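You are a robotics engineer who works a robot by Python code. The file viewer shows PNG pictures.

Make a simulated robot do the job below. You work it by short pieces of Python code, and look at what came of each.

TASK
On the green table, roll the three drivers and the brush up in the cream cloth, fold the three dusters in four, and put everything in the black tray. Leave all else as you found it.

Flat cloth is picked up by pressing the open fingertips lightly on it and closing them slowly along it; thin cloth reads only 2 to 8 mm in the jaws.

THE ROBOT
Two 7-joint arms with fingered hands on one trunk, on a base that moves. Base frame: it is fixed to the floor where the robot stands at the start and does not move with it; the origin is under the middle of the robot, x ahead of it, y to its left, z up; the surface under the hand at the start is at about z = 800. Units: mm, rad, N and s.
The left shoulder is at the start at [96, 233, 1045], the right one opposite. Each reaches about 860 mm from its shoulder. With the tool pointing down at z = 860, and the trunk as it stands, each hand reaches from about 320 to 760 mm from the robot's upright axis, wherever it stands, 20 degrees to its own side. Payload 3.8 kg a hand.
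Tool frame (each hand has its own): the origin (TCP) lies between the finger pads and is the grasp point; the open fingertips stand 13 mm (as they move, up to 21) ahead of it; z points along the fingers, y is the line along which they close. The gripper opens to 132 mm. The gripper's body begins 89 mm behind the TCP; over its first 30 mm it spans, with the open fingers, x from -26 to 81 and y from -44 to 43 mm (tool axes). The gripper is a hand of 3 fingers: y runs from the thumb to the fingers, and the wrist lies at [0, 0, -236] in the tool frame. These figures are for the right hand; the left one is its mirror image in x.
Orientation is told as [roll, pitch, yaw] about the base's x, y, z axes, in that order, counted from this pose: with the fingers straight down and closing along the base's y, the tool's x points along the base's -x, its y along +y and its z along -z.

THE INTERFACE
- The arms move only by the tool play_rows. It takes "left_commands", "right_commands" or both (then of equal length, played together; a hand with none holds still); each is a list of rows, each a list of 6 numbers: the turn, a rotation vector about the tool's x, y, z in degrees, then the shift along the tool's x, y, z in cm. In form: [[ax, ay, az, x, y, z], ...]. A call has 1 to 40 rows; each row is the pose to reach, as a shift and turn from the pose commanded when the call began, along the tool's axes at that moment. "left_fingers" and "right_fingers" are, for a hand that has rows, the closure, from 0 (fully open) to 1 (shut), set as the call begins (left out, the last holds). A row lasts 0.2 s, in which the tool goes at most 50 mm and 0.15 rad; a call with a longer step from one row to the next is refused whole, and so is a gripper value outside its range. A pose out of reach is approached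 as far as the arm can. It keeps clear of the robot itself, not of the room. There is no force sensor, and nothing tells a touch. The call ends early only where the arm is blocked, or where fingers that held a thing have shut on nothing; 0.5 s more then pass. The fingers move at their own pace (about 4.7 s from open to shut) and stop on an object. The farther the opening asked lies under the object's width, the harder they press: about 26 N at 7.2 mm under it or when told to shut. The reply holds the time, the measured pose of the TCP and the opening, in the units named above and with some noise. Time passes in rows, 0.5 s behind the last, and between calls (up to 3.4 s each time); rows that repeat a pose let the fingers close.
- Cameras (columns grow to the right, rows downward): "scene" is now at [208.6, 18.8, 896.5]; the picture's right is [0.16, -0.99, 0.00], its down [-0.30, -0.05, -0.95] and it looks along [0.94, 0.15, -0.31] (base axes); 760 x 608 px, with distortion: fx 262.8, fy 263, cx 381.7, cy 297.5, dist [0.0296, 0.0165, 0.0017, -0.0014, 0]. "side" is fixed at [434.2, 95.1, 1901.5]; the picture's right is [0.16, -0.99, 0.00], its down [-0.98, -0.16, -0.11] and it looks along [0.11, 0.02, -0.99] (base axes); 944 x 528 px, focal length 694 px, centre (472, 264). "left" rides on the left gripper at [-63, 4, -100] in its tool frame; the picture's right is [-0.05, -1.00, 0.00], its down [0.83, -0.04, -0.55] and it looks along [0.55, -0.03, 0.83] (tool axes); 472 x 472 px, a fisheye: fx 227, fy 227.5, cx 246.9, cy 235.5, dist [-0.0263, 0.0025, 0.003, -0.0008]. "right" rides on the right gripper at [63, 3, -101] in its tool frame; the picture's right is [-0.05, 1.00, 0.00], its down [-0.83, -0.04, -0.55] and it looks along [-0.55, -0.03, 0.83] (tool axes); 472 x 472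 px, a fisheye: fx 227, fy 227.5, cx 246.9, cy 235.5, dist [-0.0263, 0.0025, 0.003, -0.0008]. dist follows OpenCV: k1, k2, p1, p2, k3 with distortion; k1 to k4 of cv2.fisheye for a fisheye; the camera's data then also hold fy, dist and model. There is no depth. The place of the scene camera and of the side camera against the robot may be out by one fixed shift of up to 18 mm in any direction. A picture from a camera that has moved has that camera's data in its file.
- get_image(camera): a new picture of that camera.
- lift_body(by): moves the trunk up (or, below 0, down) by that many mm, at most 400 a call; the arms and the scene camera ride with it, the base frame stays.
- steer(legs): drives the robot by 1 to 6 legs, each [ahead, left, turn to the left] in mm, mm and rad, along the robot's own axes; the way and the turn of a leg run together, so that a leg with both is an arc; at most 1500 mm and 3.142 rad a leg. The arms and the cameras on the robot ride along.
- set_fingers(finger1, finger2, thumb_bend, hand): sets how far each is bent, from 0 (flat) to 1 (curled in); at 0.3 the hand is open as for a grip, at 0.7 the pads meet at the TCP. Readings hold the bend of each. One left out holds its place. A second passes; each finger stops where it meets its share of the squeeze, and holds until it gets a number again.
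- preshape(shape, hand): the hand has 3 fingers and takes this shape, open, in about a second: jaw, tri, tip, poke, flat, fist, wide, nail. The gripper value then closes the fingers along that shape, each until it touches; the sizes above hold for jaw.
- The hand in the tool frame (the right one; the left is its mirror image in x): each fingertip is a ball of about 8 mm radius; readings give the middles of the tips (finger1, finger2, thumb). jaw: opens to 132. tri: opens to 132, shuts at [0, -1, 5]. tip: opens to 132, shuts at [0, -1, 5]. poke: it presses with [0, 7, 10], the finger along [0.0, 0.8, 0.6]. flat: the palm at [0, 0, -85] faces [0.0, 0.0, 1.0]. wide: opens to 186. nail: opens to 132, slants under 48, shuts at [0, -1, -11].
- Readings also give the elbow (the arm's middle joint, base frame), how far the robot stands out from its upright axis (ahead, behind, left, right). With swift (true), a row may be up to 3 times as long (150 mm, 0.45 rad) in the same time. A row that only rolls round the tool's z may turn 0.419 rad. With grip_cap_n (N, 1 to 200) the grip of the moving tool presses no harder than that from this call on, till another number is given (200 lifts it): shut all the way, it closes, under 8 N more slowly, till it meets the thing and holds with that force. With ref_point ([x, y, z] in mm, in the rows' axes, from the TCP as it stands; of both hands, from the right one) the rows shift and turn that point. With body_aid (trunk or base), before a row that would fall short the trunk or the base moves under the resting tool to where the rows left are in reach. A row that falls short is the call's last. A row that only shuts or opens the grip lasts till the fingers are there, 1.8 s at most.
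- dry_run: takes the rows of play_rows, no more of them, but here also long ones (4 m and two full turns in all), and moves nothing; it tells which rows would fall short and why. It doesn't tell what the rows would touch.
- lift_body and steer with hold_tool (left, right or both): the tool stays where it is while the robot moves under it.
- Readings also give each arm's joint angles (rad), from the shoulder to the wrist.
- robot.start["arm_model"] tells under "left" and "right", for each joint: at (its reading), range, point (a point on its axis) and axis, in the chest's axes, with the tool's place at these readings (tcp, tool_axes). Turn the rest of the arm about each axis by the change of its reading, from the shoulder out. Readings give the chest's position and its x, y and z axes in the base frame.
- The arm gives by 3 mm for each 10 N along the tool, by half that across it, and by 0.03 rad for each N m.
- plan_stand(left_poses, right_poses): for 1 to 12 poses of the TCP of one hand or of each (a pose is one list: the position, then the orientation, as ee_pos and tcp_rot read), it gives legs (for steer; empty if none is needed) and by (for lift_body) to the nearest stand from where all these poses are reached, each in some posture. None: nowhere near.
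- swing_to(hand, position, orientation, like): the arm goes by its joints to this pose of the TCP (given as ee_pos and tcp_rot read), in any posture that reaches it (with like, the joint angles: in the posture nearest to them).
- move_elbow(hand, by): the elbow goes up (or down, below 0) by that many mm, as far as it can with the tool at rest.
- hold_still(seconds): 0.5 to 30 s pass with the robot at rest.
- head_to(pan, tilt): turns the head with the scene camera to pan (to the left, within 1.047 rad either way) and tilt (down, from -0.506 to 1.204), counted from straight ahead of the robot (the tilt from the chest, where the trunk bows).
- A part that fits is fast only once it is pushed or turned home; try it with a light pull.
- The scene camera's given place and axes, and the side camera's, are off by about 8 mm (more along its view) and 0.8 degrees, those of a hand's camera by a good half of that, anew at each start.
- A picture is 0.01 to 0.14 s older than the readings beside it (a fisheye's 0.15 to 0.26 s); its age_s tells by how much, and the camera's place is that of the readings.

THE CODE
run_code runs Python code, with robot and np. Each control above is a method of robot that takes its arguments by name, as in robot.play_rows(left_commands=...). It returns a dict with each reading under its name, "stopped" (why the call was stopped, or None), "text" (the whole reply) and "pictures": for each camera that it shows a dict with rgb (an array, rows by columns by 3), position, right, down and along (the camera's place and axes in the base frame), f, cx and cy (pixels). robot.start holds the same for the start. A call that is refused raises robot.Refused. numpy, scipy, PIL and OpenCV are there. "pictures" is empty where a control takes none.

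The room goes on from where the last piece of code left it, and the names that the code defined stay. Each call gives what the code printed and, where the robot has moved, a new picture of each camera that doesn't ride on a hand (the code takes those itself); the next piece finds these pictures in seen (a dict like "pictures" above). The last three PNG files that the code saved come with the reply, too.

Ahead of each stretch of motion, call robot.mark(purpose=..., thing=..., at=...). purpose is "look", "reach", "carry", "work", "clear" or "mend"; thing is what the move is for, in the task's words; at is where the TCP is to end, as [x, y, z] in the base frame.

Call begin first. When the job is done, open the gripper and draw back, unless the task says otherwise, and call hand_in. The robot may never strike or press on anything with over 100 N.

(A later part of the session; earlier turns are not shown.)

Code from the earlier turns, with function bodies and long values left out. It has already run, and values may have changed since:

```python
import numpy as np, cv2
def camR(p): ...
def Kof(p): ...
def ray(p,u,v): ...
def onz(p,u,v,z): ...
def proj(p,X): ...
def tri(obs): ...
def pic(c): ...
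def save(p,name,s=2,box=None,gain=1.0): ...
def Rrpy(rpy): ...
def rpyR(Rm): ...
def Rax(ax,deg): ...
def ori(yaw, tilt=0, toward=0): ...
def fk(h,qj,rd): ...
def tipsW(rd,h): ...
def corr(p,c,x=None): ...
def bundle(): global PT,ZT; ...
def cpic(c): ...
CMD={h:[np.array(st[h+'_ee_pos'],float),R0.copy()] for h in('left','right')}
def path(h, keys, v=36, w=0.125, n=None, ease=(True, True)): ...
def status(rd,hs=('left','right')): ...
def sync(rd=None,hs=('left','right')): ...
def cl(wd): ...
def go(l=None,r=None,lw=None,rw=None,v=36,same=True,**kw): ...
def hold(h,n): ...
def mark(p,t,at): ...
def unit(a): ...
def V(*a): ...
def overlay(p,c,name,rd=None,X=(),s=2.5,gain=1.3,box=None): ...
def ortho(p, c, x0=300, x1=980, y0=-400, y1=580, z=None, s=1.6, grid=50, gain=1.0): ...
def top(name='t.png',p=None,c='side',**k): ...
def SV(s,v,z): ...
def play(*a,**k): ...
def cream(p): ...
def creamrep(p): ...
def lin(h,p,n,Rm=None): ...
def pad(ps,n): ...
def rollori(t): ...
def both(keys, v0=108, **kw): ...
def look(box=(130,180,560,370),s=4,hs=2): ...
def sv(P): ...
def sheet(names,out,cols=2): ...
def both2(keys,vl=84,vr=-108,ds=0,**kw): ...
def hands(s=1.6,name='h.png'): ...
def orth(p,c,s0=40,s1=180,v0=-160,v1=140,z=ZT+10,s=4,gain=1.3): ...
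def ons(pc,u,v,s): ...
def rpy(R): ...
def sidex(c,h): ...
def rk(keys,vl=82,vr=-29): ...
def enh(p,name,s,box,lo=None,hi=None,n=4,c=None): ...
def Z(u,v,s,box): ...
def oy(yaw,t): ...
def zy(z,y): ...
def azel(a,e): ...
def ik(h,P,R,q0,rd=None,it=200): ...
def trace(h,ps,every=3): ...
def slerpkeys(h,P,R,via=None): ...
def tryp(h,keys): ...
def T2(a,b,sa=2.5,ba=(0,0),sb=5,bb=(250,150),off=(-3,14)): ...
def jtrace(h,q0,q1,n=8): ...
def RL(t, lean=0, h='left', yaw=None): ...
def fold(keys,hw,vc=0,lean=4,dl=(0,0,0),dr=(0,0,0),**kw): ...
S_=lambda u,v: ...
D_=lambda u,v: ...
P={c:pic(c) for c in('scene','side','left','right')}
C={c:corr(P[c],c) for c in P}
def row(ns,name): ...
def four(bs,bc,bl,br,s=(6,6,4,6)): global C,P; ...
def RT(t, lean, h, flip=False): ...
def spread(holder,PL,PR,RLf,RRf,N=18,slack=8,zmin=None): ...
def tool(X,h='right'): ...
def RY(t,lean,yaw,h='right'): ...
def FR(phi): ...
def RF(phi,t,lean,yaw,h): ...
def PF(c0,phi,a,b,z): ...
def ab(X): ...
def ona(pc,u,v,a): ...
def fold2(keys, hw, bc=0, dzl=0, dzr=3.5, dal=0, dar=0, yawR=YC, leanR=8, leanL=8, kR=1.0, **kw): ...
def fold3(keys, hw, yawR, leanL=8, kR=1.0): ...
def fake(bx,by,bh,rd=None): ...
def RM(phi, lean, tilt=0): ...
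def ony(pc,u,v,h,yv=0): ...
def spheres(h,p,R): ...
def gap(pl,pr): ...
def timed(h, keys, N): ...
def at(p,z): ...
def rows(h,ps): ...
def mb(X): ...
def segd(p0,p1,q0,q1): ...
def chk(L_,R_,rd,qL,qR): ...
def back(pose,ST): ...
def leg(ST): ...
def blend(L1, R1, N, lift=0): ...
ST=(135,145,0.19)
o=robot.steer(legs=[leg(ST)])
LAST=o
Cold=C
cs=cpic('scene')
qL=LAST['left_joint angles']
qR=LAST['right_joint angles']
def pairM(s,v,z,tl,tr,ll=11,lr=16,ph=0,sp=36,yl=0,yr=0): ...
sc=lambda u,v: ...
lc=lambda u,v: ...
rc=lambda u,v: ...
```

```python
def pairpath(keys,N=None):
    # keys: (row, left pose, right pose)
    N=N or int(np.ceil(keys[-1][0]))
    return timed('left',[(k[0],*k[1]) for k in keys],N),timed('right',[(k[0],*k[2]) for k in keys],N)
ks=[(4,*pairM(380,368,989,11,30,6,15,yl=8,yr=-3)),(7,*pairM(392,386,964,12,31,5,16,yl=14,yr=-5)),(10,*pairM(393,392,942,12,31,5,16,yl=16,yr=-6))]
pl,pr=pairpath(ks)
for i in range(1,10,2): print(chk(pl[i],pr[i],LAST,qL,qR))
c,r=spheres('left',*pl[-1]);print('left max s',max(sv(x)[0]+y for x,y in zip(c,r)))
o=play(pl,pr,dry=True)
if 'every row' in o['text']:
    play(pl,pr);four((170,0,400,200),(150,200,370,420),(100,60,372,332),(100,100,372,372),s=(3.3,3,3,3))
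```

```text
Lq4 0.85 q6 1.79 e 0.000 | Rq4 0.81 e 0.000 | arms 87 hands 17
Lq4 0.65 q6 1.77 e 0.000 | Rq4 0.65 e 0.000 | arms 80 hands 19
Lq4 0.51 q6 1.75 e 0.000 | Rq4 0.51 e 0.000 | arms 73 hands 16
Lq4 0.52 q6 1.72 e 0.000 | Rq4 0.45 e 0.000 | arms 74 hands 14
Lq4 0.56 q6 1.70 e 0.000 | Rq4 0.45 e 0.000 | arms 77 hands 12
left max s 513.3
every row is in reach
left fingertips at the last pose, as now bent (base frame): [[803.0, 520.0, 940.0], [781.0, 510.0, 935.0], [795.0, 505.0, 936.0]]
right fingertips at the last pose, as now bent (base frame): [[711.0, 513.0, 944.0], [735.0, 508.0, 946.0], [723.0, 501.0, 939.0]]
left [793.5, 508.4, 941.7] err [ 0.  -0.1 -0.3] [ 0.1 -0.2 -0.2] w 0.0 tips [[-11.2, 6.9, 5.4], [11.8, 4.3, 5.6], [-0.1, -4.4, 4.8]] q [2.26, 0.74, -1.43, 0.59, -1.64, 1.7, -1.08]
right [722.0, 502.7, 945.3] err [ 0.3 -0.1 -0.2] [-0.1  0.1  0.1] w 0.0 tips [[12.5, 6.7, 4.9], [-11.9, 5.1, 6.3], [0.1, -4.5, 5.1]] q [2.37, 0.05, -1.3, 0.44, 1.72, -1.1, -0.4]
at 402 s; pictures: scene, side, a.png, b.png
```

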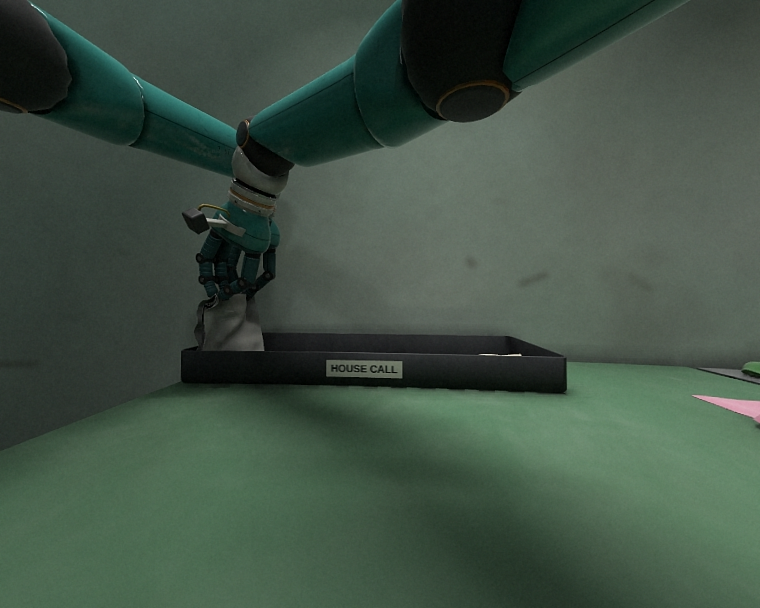

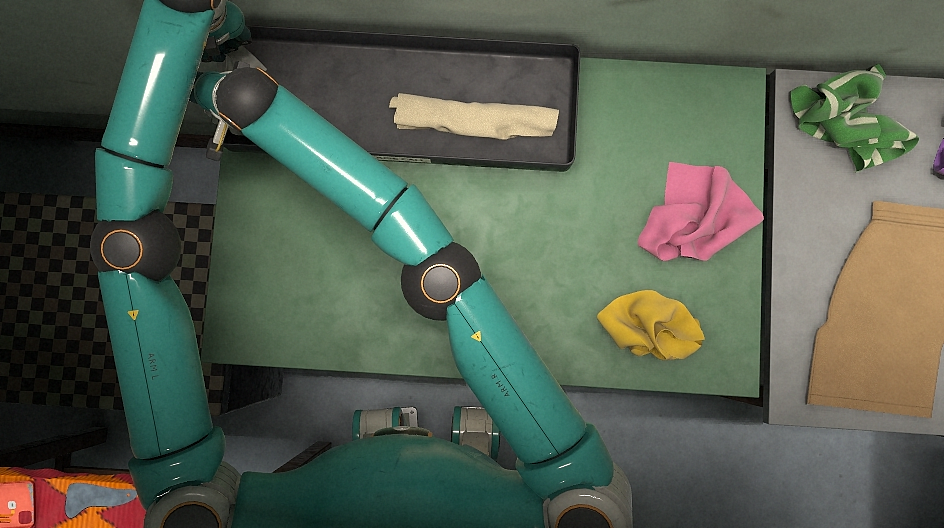

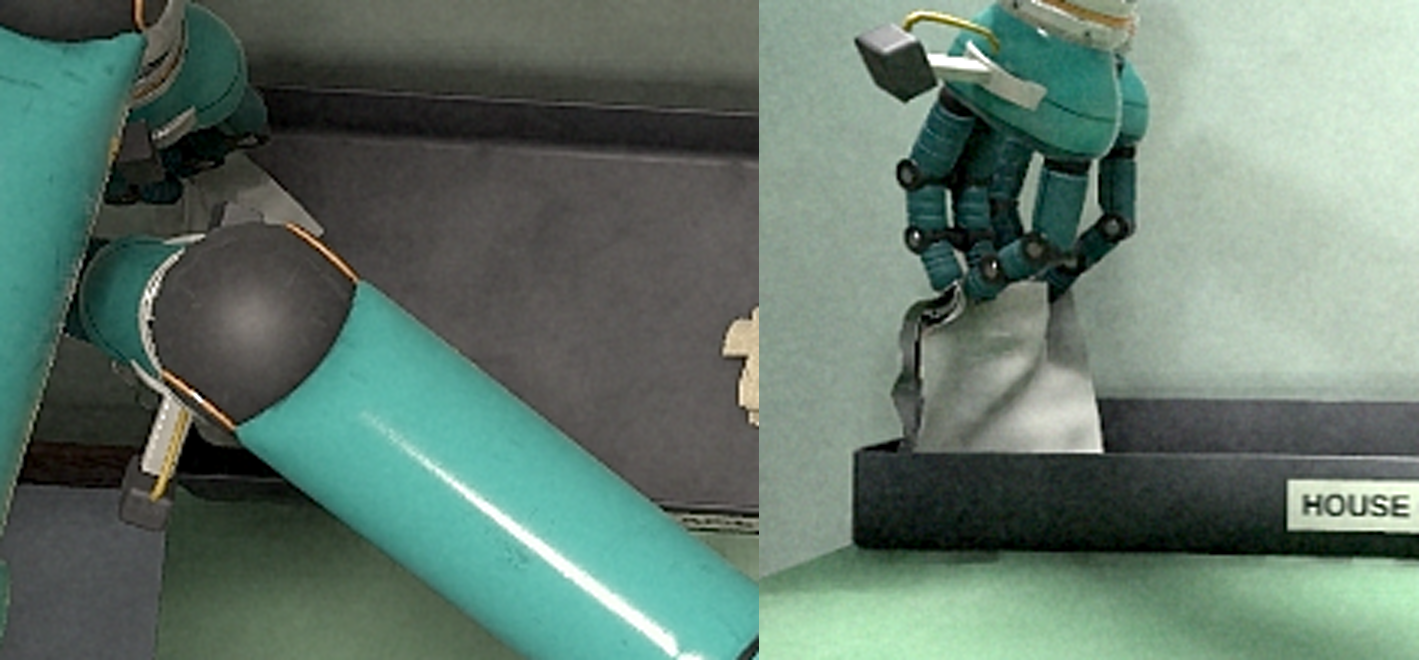

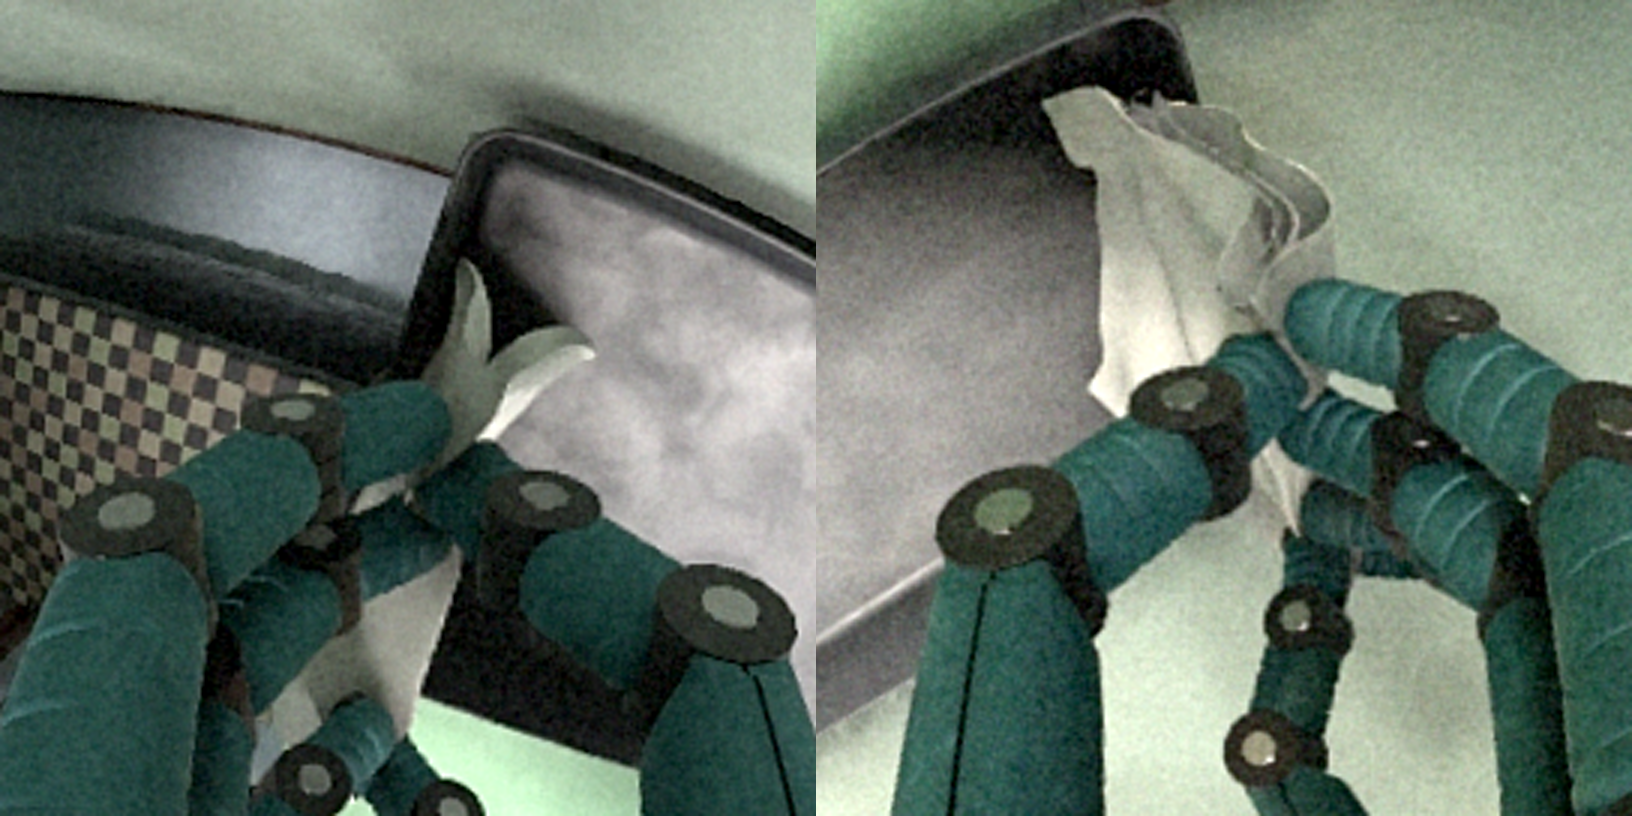

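```python
ks=[(2,*pairM(393,390,927,12,31,5,16,yl=16,yr=-6)),(4,*pairM(393,374,919,12,31,5,16,yl=15,yr=-6)),(8,*pairM(393,338,906,14,31,5,16,yl=12,yr=-5))]
pl,pr=pairpath(ks)
for i in range(1,8,2): print(chk(pl[i],pr[i],LAST,qL,qR))
play(pl,pr);four((170,0,400,200),(150,200,370,420),(80,40,372,332),(100,60,392,352),s=(3.3,3,3,3))
```

```text
Lq4 0.62 q6 1.68 e 0.000 | Rq4 0.52 e 0.000 | arms 82 hands 12
Lq4 0.65 q6 1.68 e 0.000 | Rq4 0.71 e 0.000 | arms 86 hands 13
Lq4 0.66 q6 1.67 e 0.000 | Rq4 0.84 e 0.000 | arms 87 hands 14
Lq4 0.67 q6 1.67 e 0.000 | Rq4 0.96 e 0.000 | arms 87 hands 16
left [797.5, 453.9, 905.7] err [-0.2 -0.8 -0.3] [-0.1 -0.1 -0. ] w 0.0 tips [[-11.2, 6.9, 5.4], [11.8, 4.3, 5.6], [-0.1, -4.4, 4.8]] q [2.22, 0.66, -1.45, 0.68, -1.65, 1.67, -1.0]
right [726.4, 448.2, 909.7] err [ 0.5 -0.8  0.2] [0.3 0.1 0.1] w 0.0 tips [[12.5, 6.7, 4.9], [-11.9, 5.1, 6.3], [0.1, -4.5, 5.1]] q [2.26, 0.35, -1.4, 0.96, 1.66, -0.99, -0.18]
at 406 s; pictures: scene, side, a.png, b.png
```

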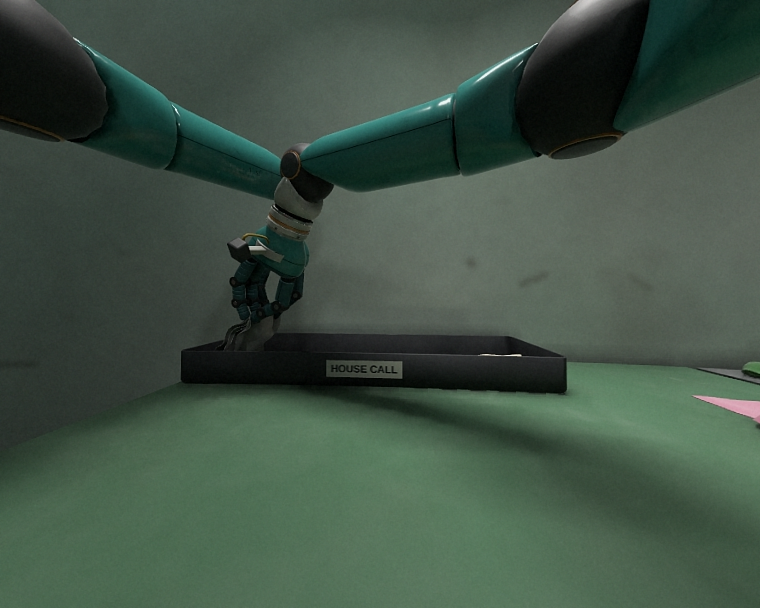

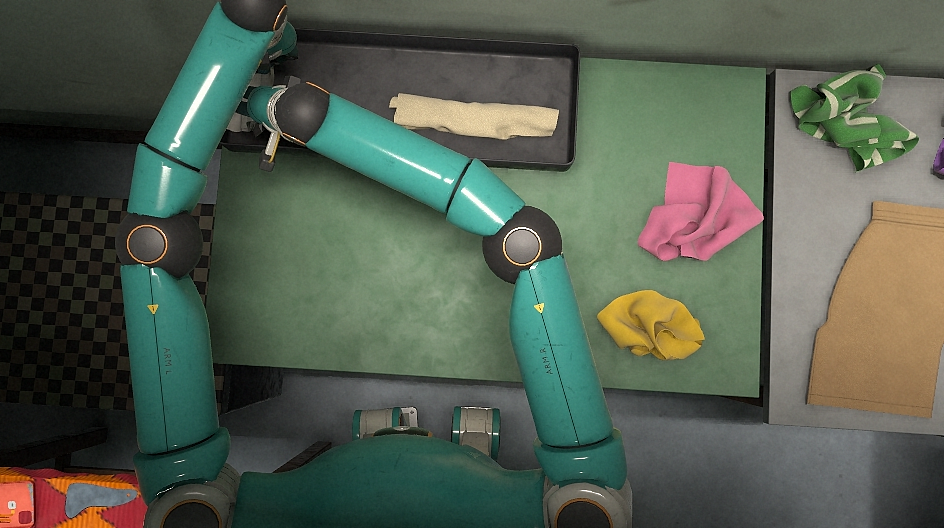

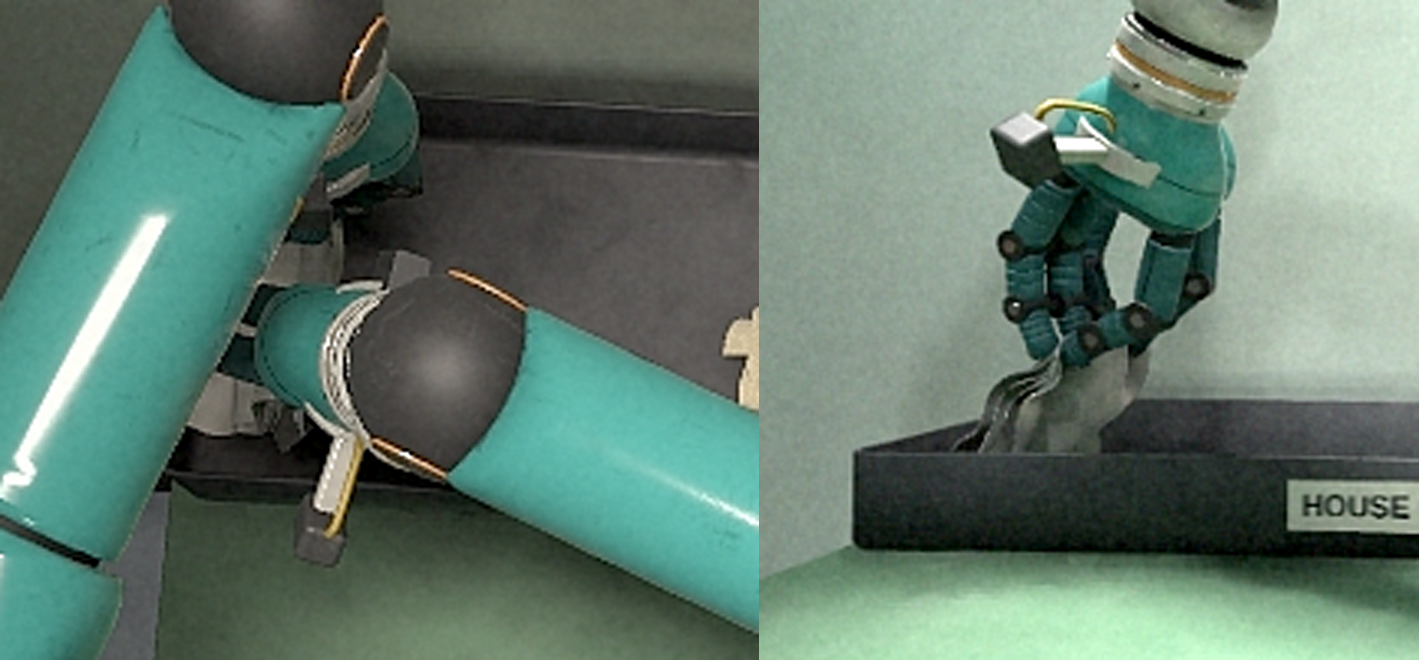

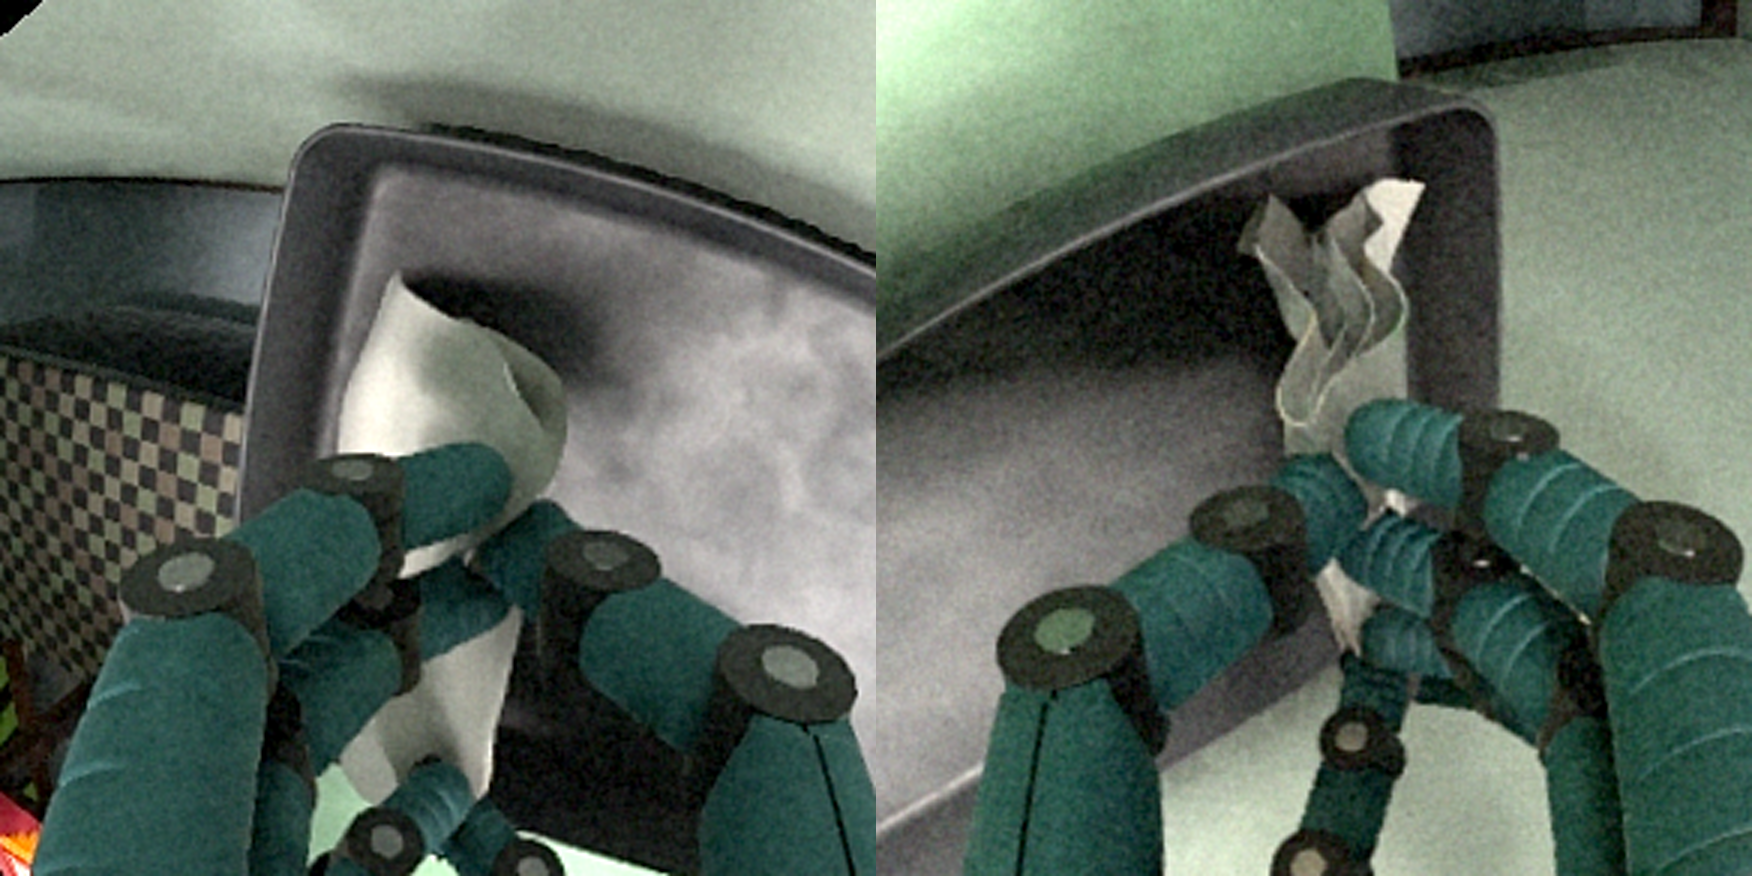

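```python
enh(P['right'],'a.png',8,(190,100,310,220),c='right',n=6)
enh(P['side'],'b.png',12,(215,100,285,155),c='side',n=6)
rc=lambda u,v:(C['right'],*Z(u-876,v,3,(100,60)))
for n,uv in(('lead tip',(1270,195)),('lead2',(1240,247)),('mid',(1365,190)),('trail',(1425,182))):
    print(n,[np.round(sv(onz(*rc(*uv),z))).tolist() for z in(812,825)])
print('far',np.round(sv(onz(C['left'],*Z(400,272,3,(80,40)),812))))
```

```text
lead tip [[337.0, 380.0, 812.0], [332.0, 374.0, 825.0]]
lead2 [[349.0, 367.0, 812.0], [343.0, 362.0, 825.0]]
mid [[346.0, 412.0, 812.0], [340.0, 403.0, 825.0]]
trail [[350.0, 436.0, 812.0], [344.0, 425.0, 825.0]]
far [464. 401. 812.]
at 406 s; pictures: a.png, b.png
```

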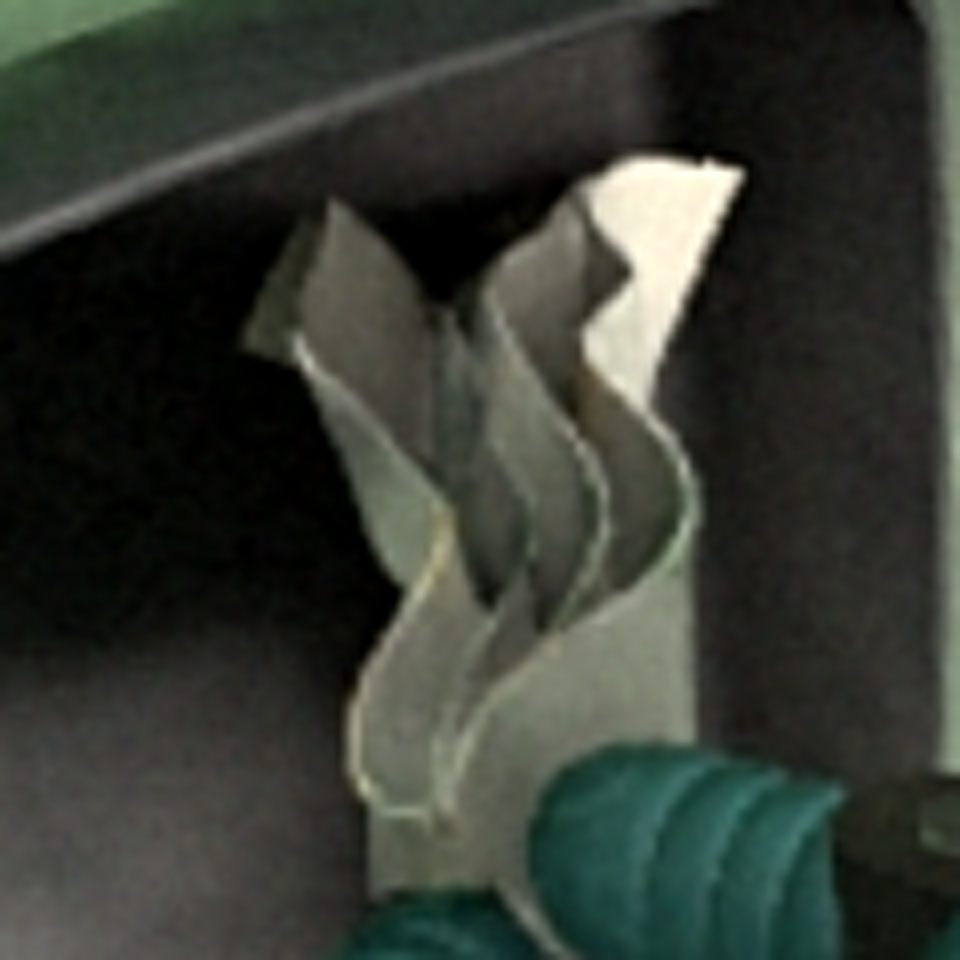

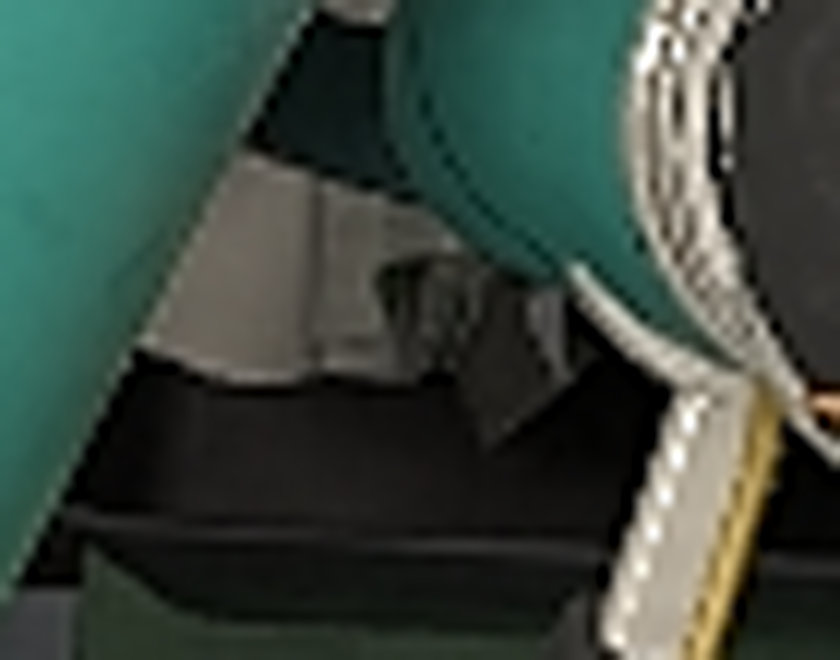

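```python
ks=[(3,*pairM(394,314,889,17,31,5,16,yl=8,yr=-4)),(6,*pairM(395,295,860,20,32,5,15,yl=4,yr=-2)),(10,*pairM(396,283,828,24,33,4,14,yl=0,yr=0))]
pl,pr=pairpath(ks)
for i in range(1,10,2): print(chk(pl[i],pr[i],LAST,qL,qR))
c,r=spheres('left',*pl[-1]);print('left max s',max(sv(x)[0]+y for x,y in zip(c,r)))
o=play(pl,pr,dry=True)
if 'every row' in o['text']:
    play(pl,pr);four((200,0,430,200),(170,220,390,420),(60,40,392,372),(80,60,412,392),s=(3.3,3,2.7,2.7))
```

```text
Lq4 0.66 q6 1.67 e 0.000 | Rq4 1.05 e 0.000 | arms 83 hands 19
Lq4 0.64 q6 1.66 e 0.000 | Rq4 1.12 e 0.000 | arms 80 hands 16
Lq4 0.62 q6 1.64 e 0.000 | Rq4 1.17 e 0.000 | arms 78 hands 14
Lq4 0.54 q6 1.64 e 0.000 | Rq4 1.19 e 0.000 | arms 72 hands 12
Lq4 0.45 q6 1.63 e 0.000 | Rq4 1.20 e 0.000 | arms 65 hands 10
left max s 521.9
every row is in reach
left fingertips at the last pose, as now bent (base frame): [[817.0, 409.0, 827.0], [793.0, 406.0, 824.0], [805.0, 398.0, 821.0]]
right fingertips at the last pose, as now bent (base frame): [[722.0, 403.0, 830.0], [746.0, 401.0, 832.0], [734.0, 393.0, 825.0]]
left [804.6, 399.1, 829.4] err [-0.4 -1.   1.4] [-0.  -0.2 -0.2] w 0.0 tips [[-11.2, 6.9, 5.4], [11.8, 4.3, 5.6], [-0.1, -4.4, 4.8]] q [2.15, 0.39, -1.55, 0.48, -1.74, 1.63, -1.14]
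right [733.3, 394.4, 832.1] err [ 0.1 -0.   0.6] [ 0.  -0.1 -0.1] w 0.0 tips [[12.5, 6.7, 4.9], [-11.9, 5.1, 6.3], [0.1, -4.5, 5.1]] q [2.11, 0.52, -1.45, 1.2, 1.59, -0.85, -0.23]
at 410 s; pictures: scene, side, a.png, b.png
```

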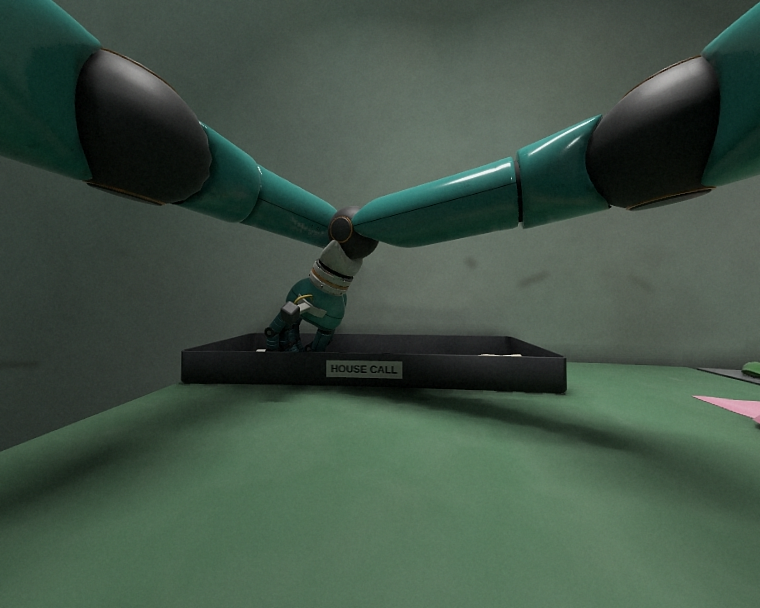

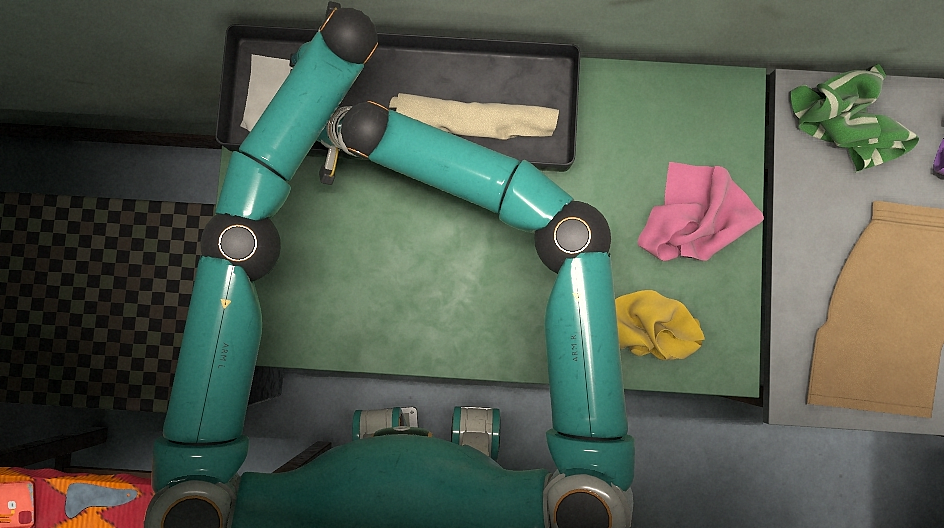

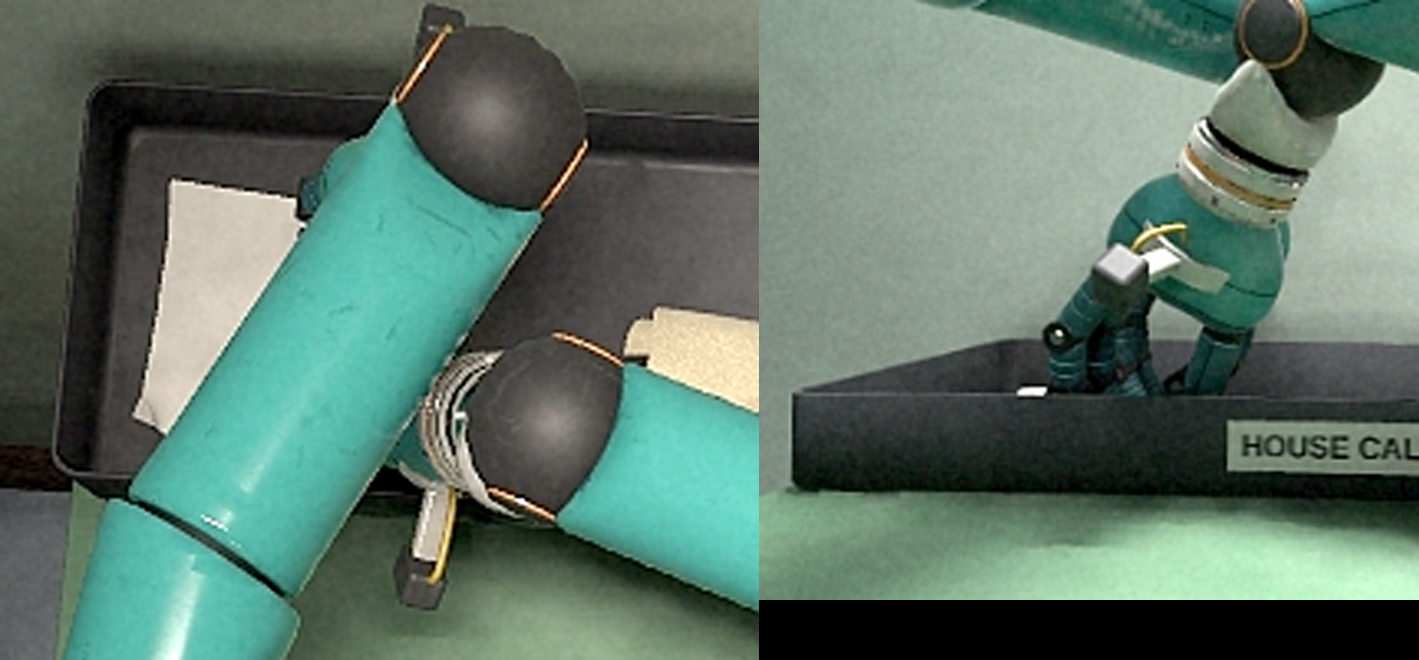

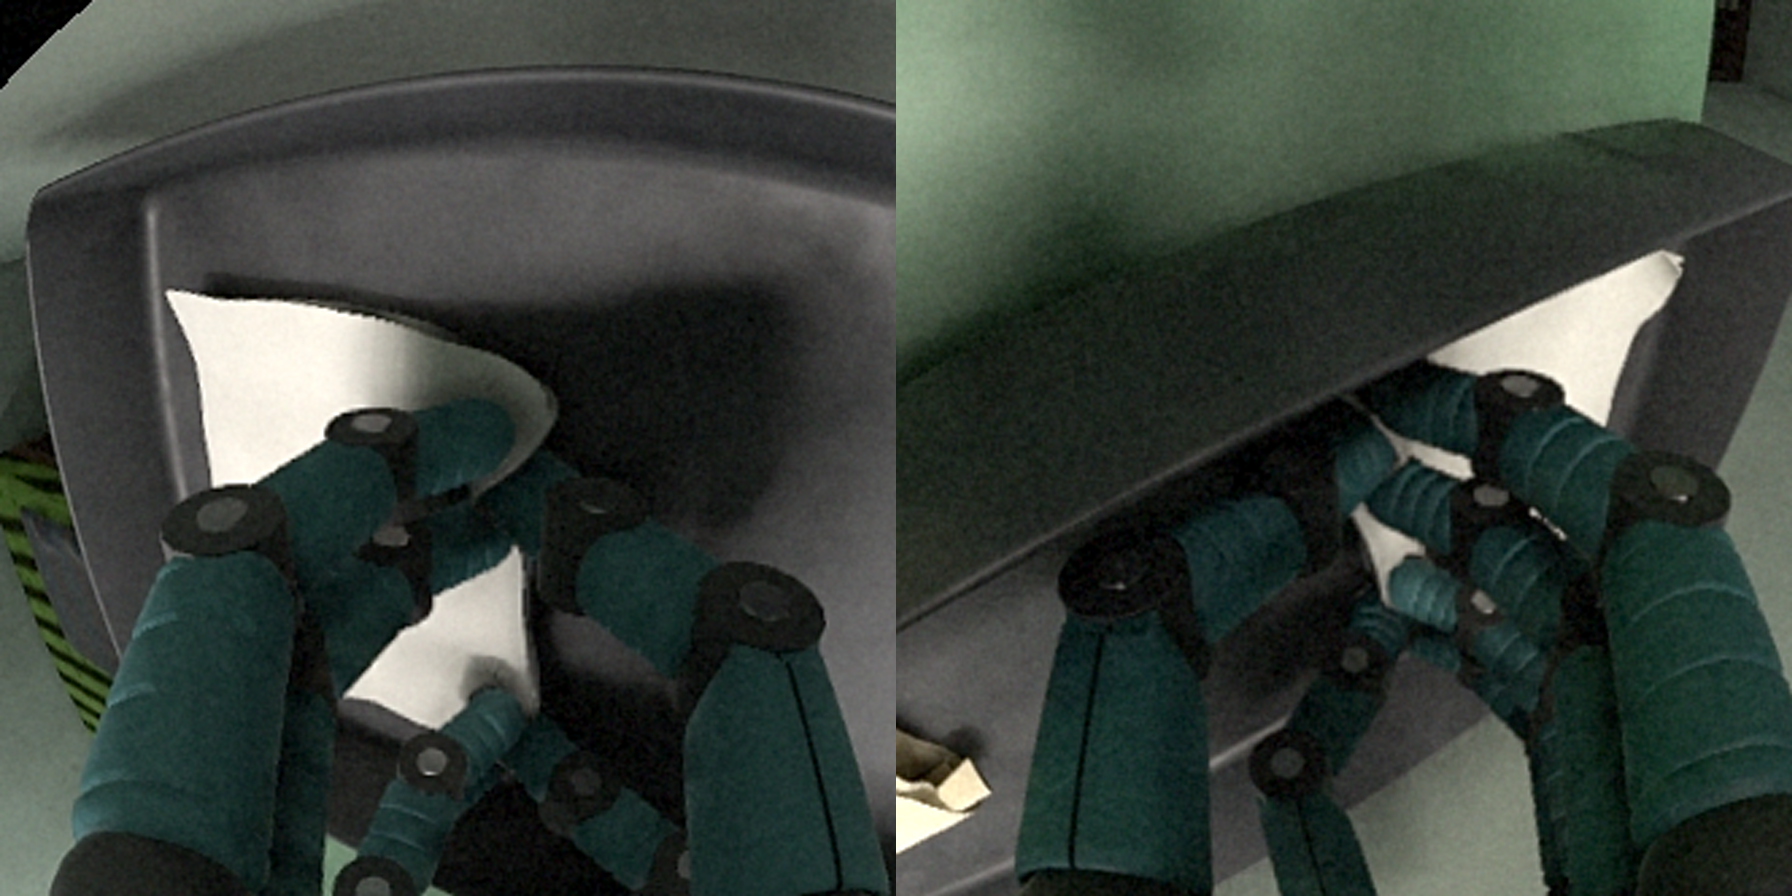

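```python
ks=[(3,*pairM(396,281,832,22,33,4,14)),(5,*pairM(395,270,836,20,32,4,14)),(7,*pairM(394,254,848,16,30,4,14)),(10,*pairM(388,240,905,8,24,4,14,sp=42)),(12,*pairM(372,232,935,2,20,4,12,sp=50))]
pl,pr=pairpath(ks)
for i in range(1,12,2): print(chk(pl[i],pr[i],LAST,qL,qR))
mark('clear','white duster',pl[-1][0])
play(pl,pr,lw=20,rw=20);four((200,0,430,200),(170,220,390,420),(0,0,472,472),(0,0,472,472),s=(3.3,3,1.9,1.9))
```

```text
Lq4 0.46 q6 1.63 e 0.000 | Rq4 1.20 e 0.000 | arms 69 hands 12
Lq4 0.47 q6 1.63 e 0.000 | Rq4 1.22 e 0.000 | arms 74 hands 14
Lq4 0.47 q6 1.63 e 0.000 | Rq4 1.27 e 0.000 | arms 80 hands 16
Lq4 0.47 q6 1.64 e 0.000 | Rq4 1.29 e 0.000 | arms 85 hands 21
Lq4 0.40 q6 1.68 e 0.000 | Rq4 1.29 e 0.000 | arms 85 hands 30
Lq4 0.51 q6 1.70 e 0.000 | Rq4 1.30 e 0.000 | arms 98 hands 41
left [798.9, 348.3, 935.2] err [-0.1 -0.1  0.2] [ 0.1 -0.  -0.2] w 20.4 tips [[-11.7, 18.1, 6.4], [11.9, 17.3, 5.2], [0.1, -20.1, 3.4]] q [2.28, 0.51, -1.34, 0.52, -1.53, 1.71, -1.16]
right [698.6, 339.9, 939.1] err [-0.7 -0.7  0.6] [-0.1 -0.   0. ] w 20.0 tips [[11.6, 18.5, 5.3], [-11.5, 19.7, 5.6], [0.5, -20.0, 4.9]] q [2.34, 0.62, -1.42, 1.31, 1.74, -1.22, -0.22]
at 412 s; pictures: scene, side, a.png, b.png
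```

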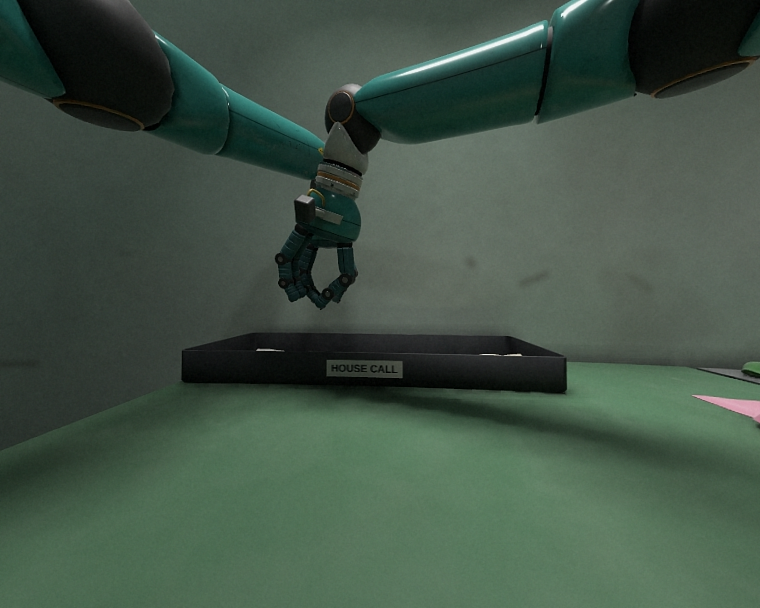

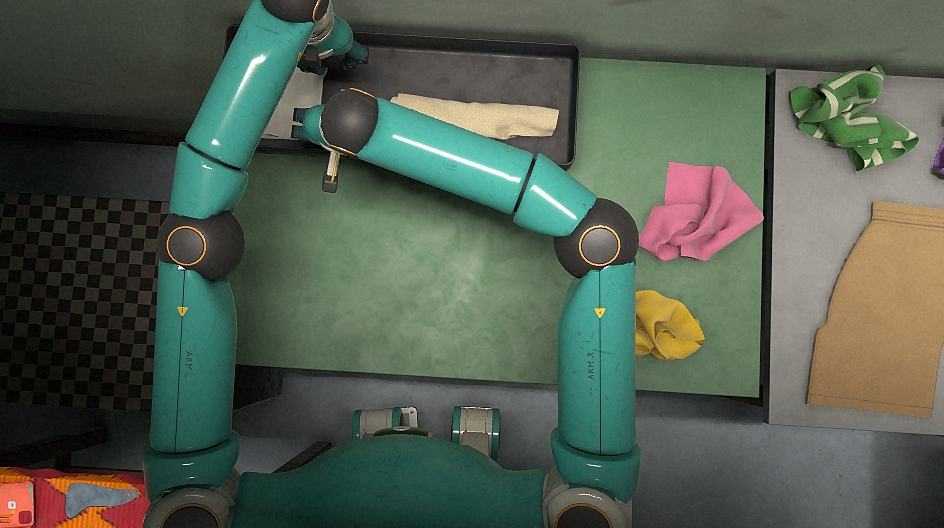

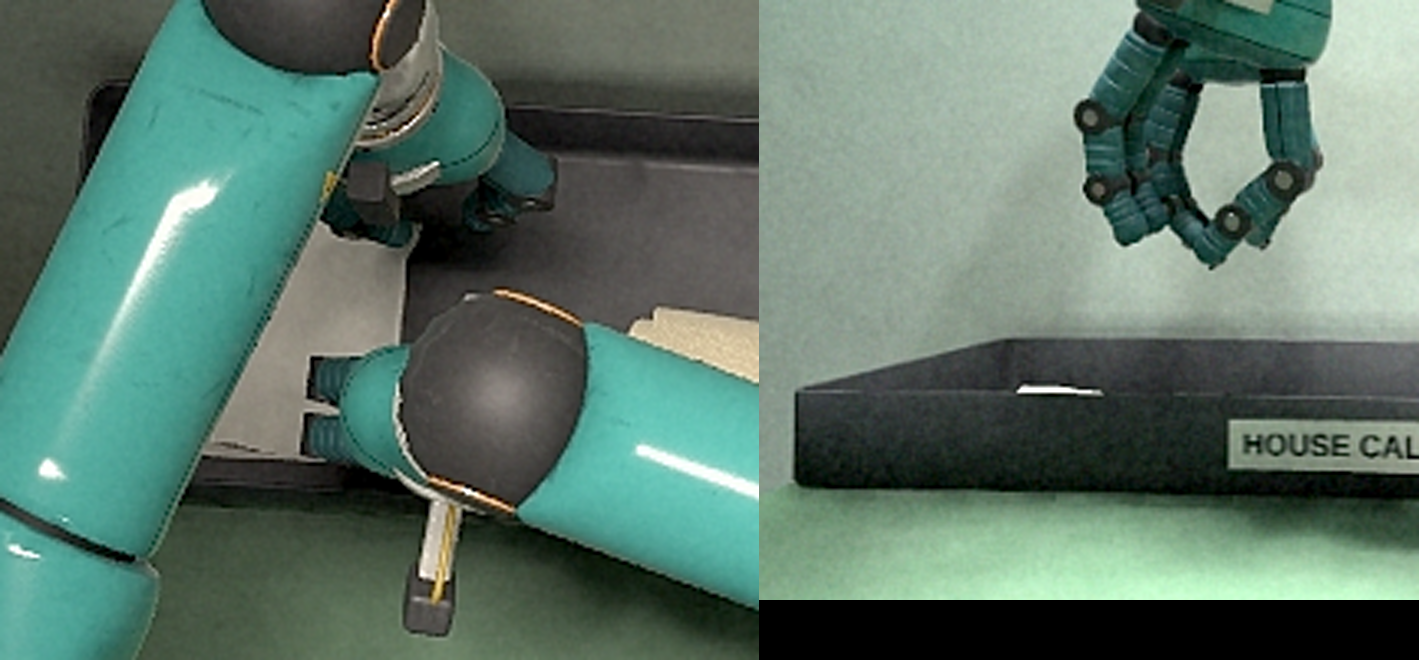

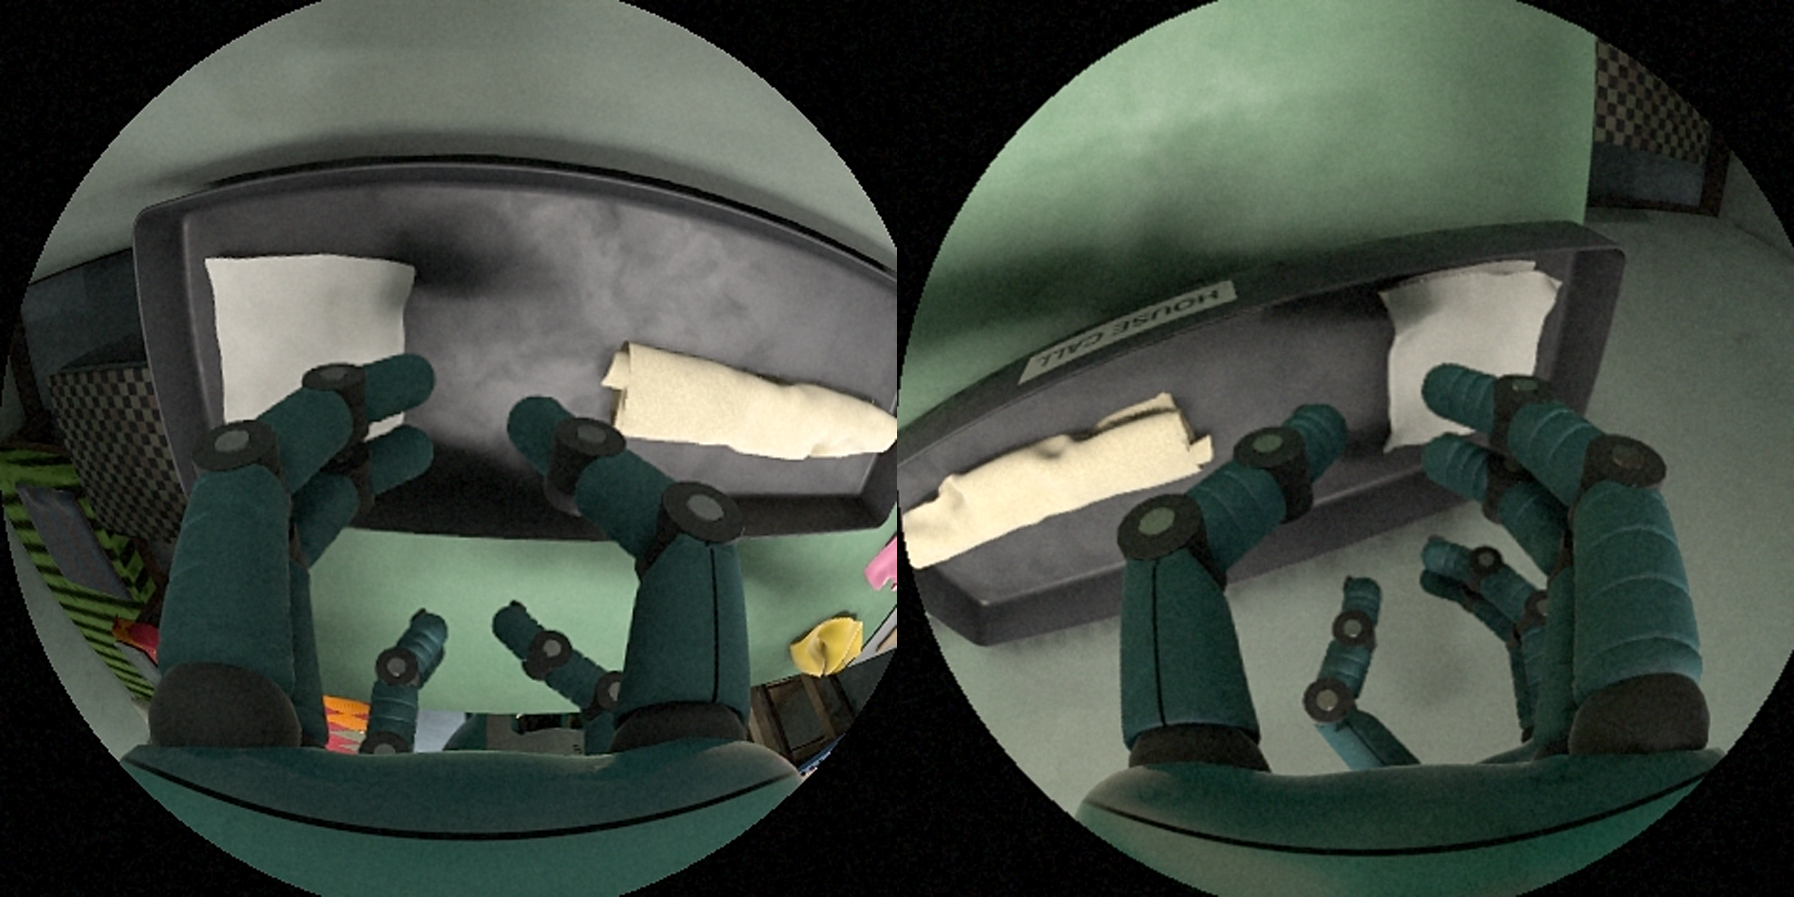

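```python
lc=lambda u,v:(C['left'],*Z(u,v,1.9,(0,0)));rc=lambda u,v:(C['right'],*Z(u-897,v,1.9,(0,0)))
X,r=tri([lc(415,268),rc(1383,453)]);print('far crease',np.round(sv(X)),r)
for n,ob in(('FL',lc(206,259)),('FR',lc(413,268)),('NR',rc(1380,292)),('NL',rc(1560,283)),('crease',lc(404,340)),('roll',lc(601,383)),('roll2',lc(625,345))): print(n,np.round(sv(onz(*ob,820))))
enh(P['side'],'a.png',7,(625,145,780,275),c='side',n=6)
for n,uv in(('corner',(668.5,162.5)),('far',(712,165)),('left',(664,203))): print(n,np.round(onz(C['side'],uv[0]+2,uv[1]+1.2,807)))
X,r=tri([(C['side'],670.5,163.7),(C['scene'],693.5,396)]);print(X,r)
```

```text
far crease [453. 267. 825.] [2.7469535355945633, 2.7469535355944616]
FL [464. 392. 820.]
FR [452. 266. 820.]
NR [336. 274. 820.]
NL [348. 405. 820.]
crease [414. 270. 820.]
roll [397. 161. 820.]
roll2 [421. 151. 820.]
corner [ 765. -182.  807.]
far [ 772. -251.  807.]
left [ 698. -183.  807.]
[ 765.8 -180.7  807.4] [1.2110937218292366, 1.211093721829172]
at 412 s; pictures: a.png
```

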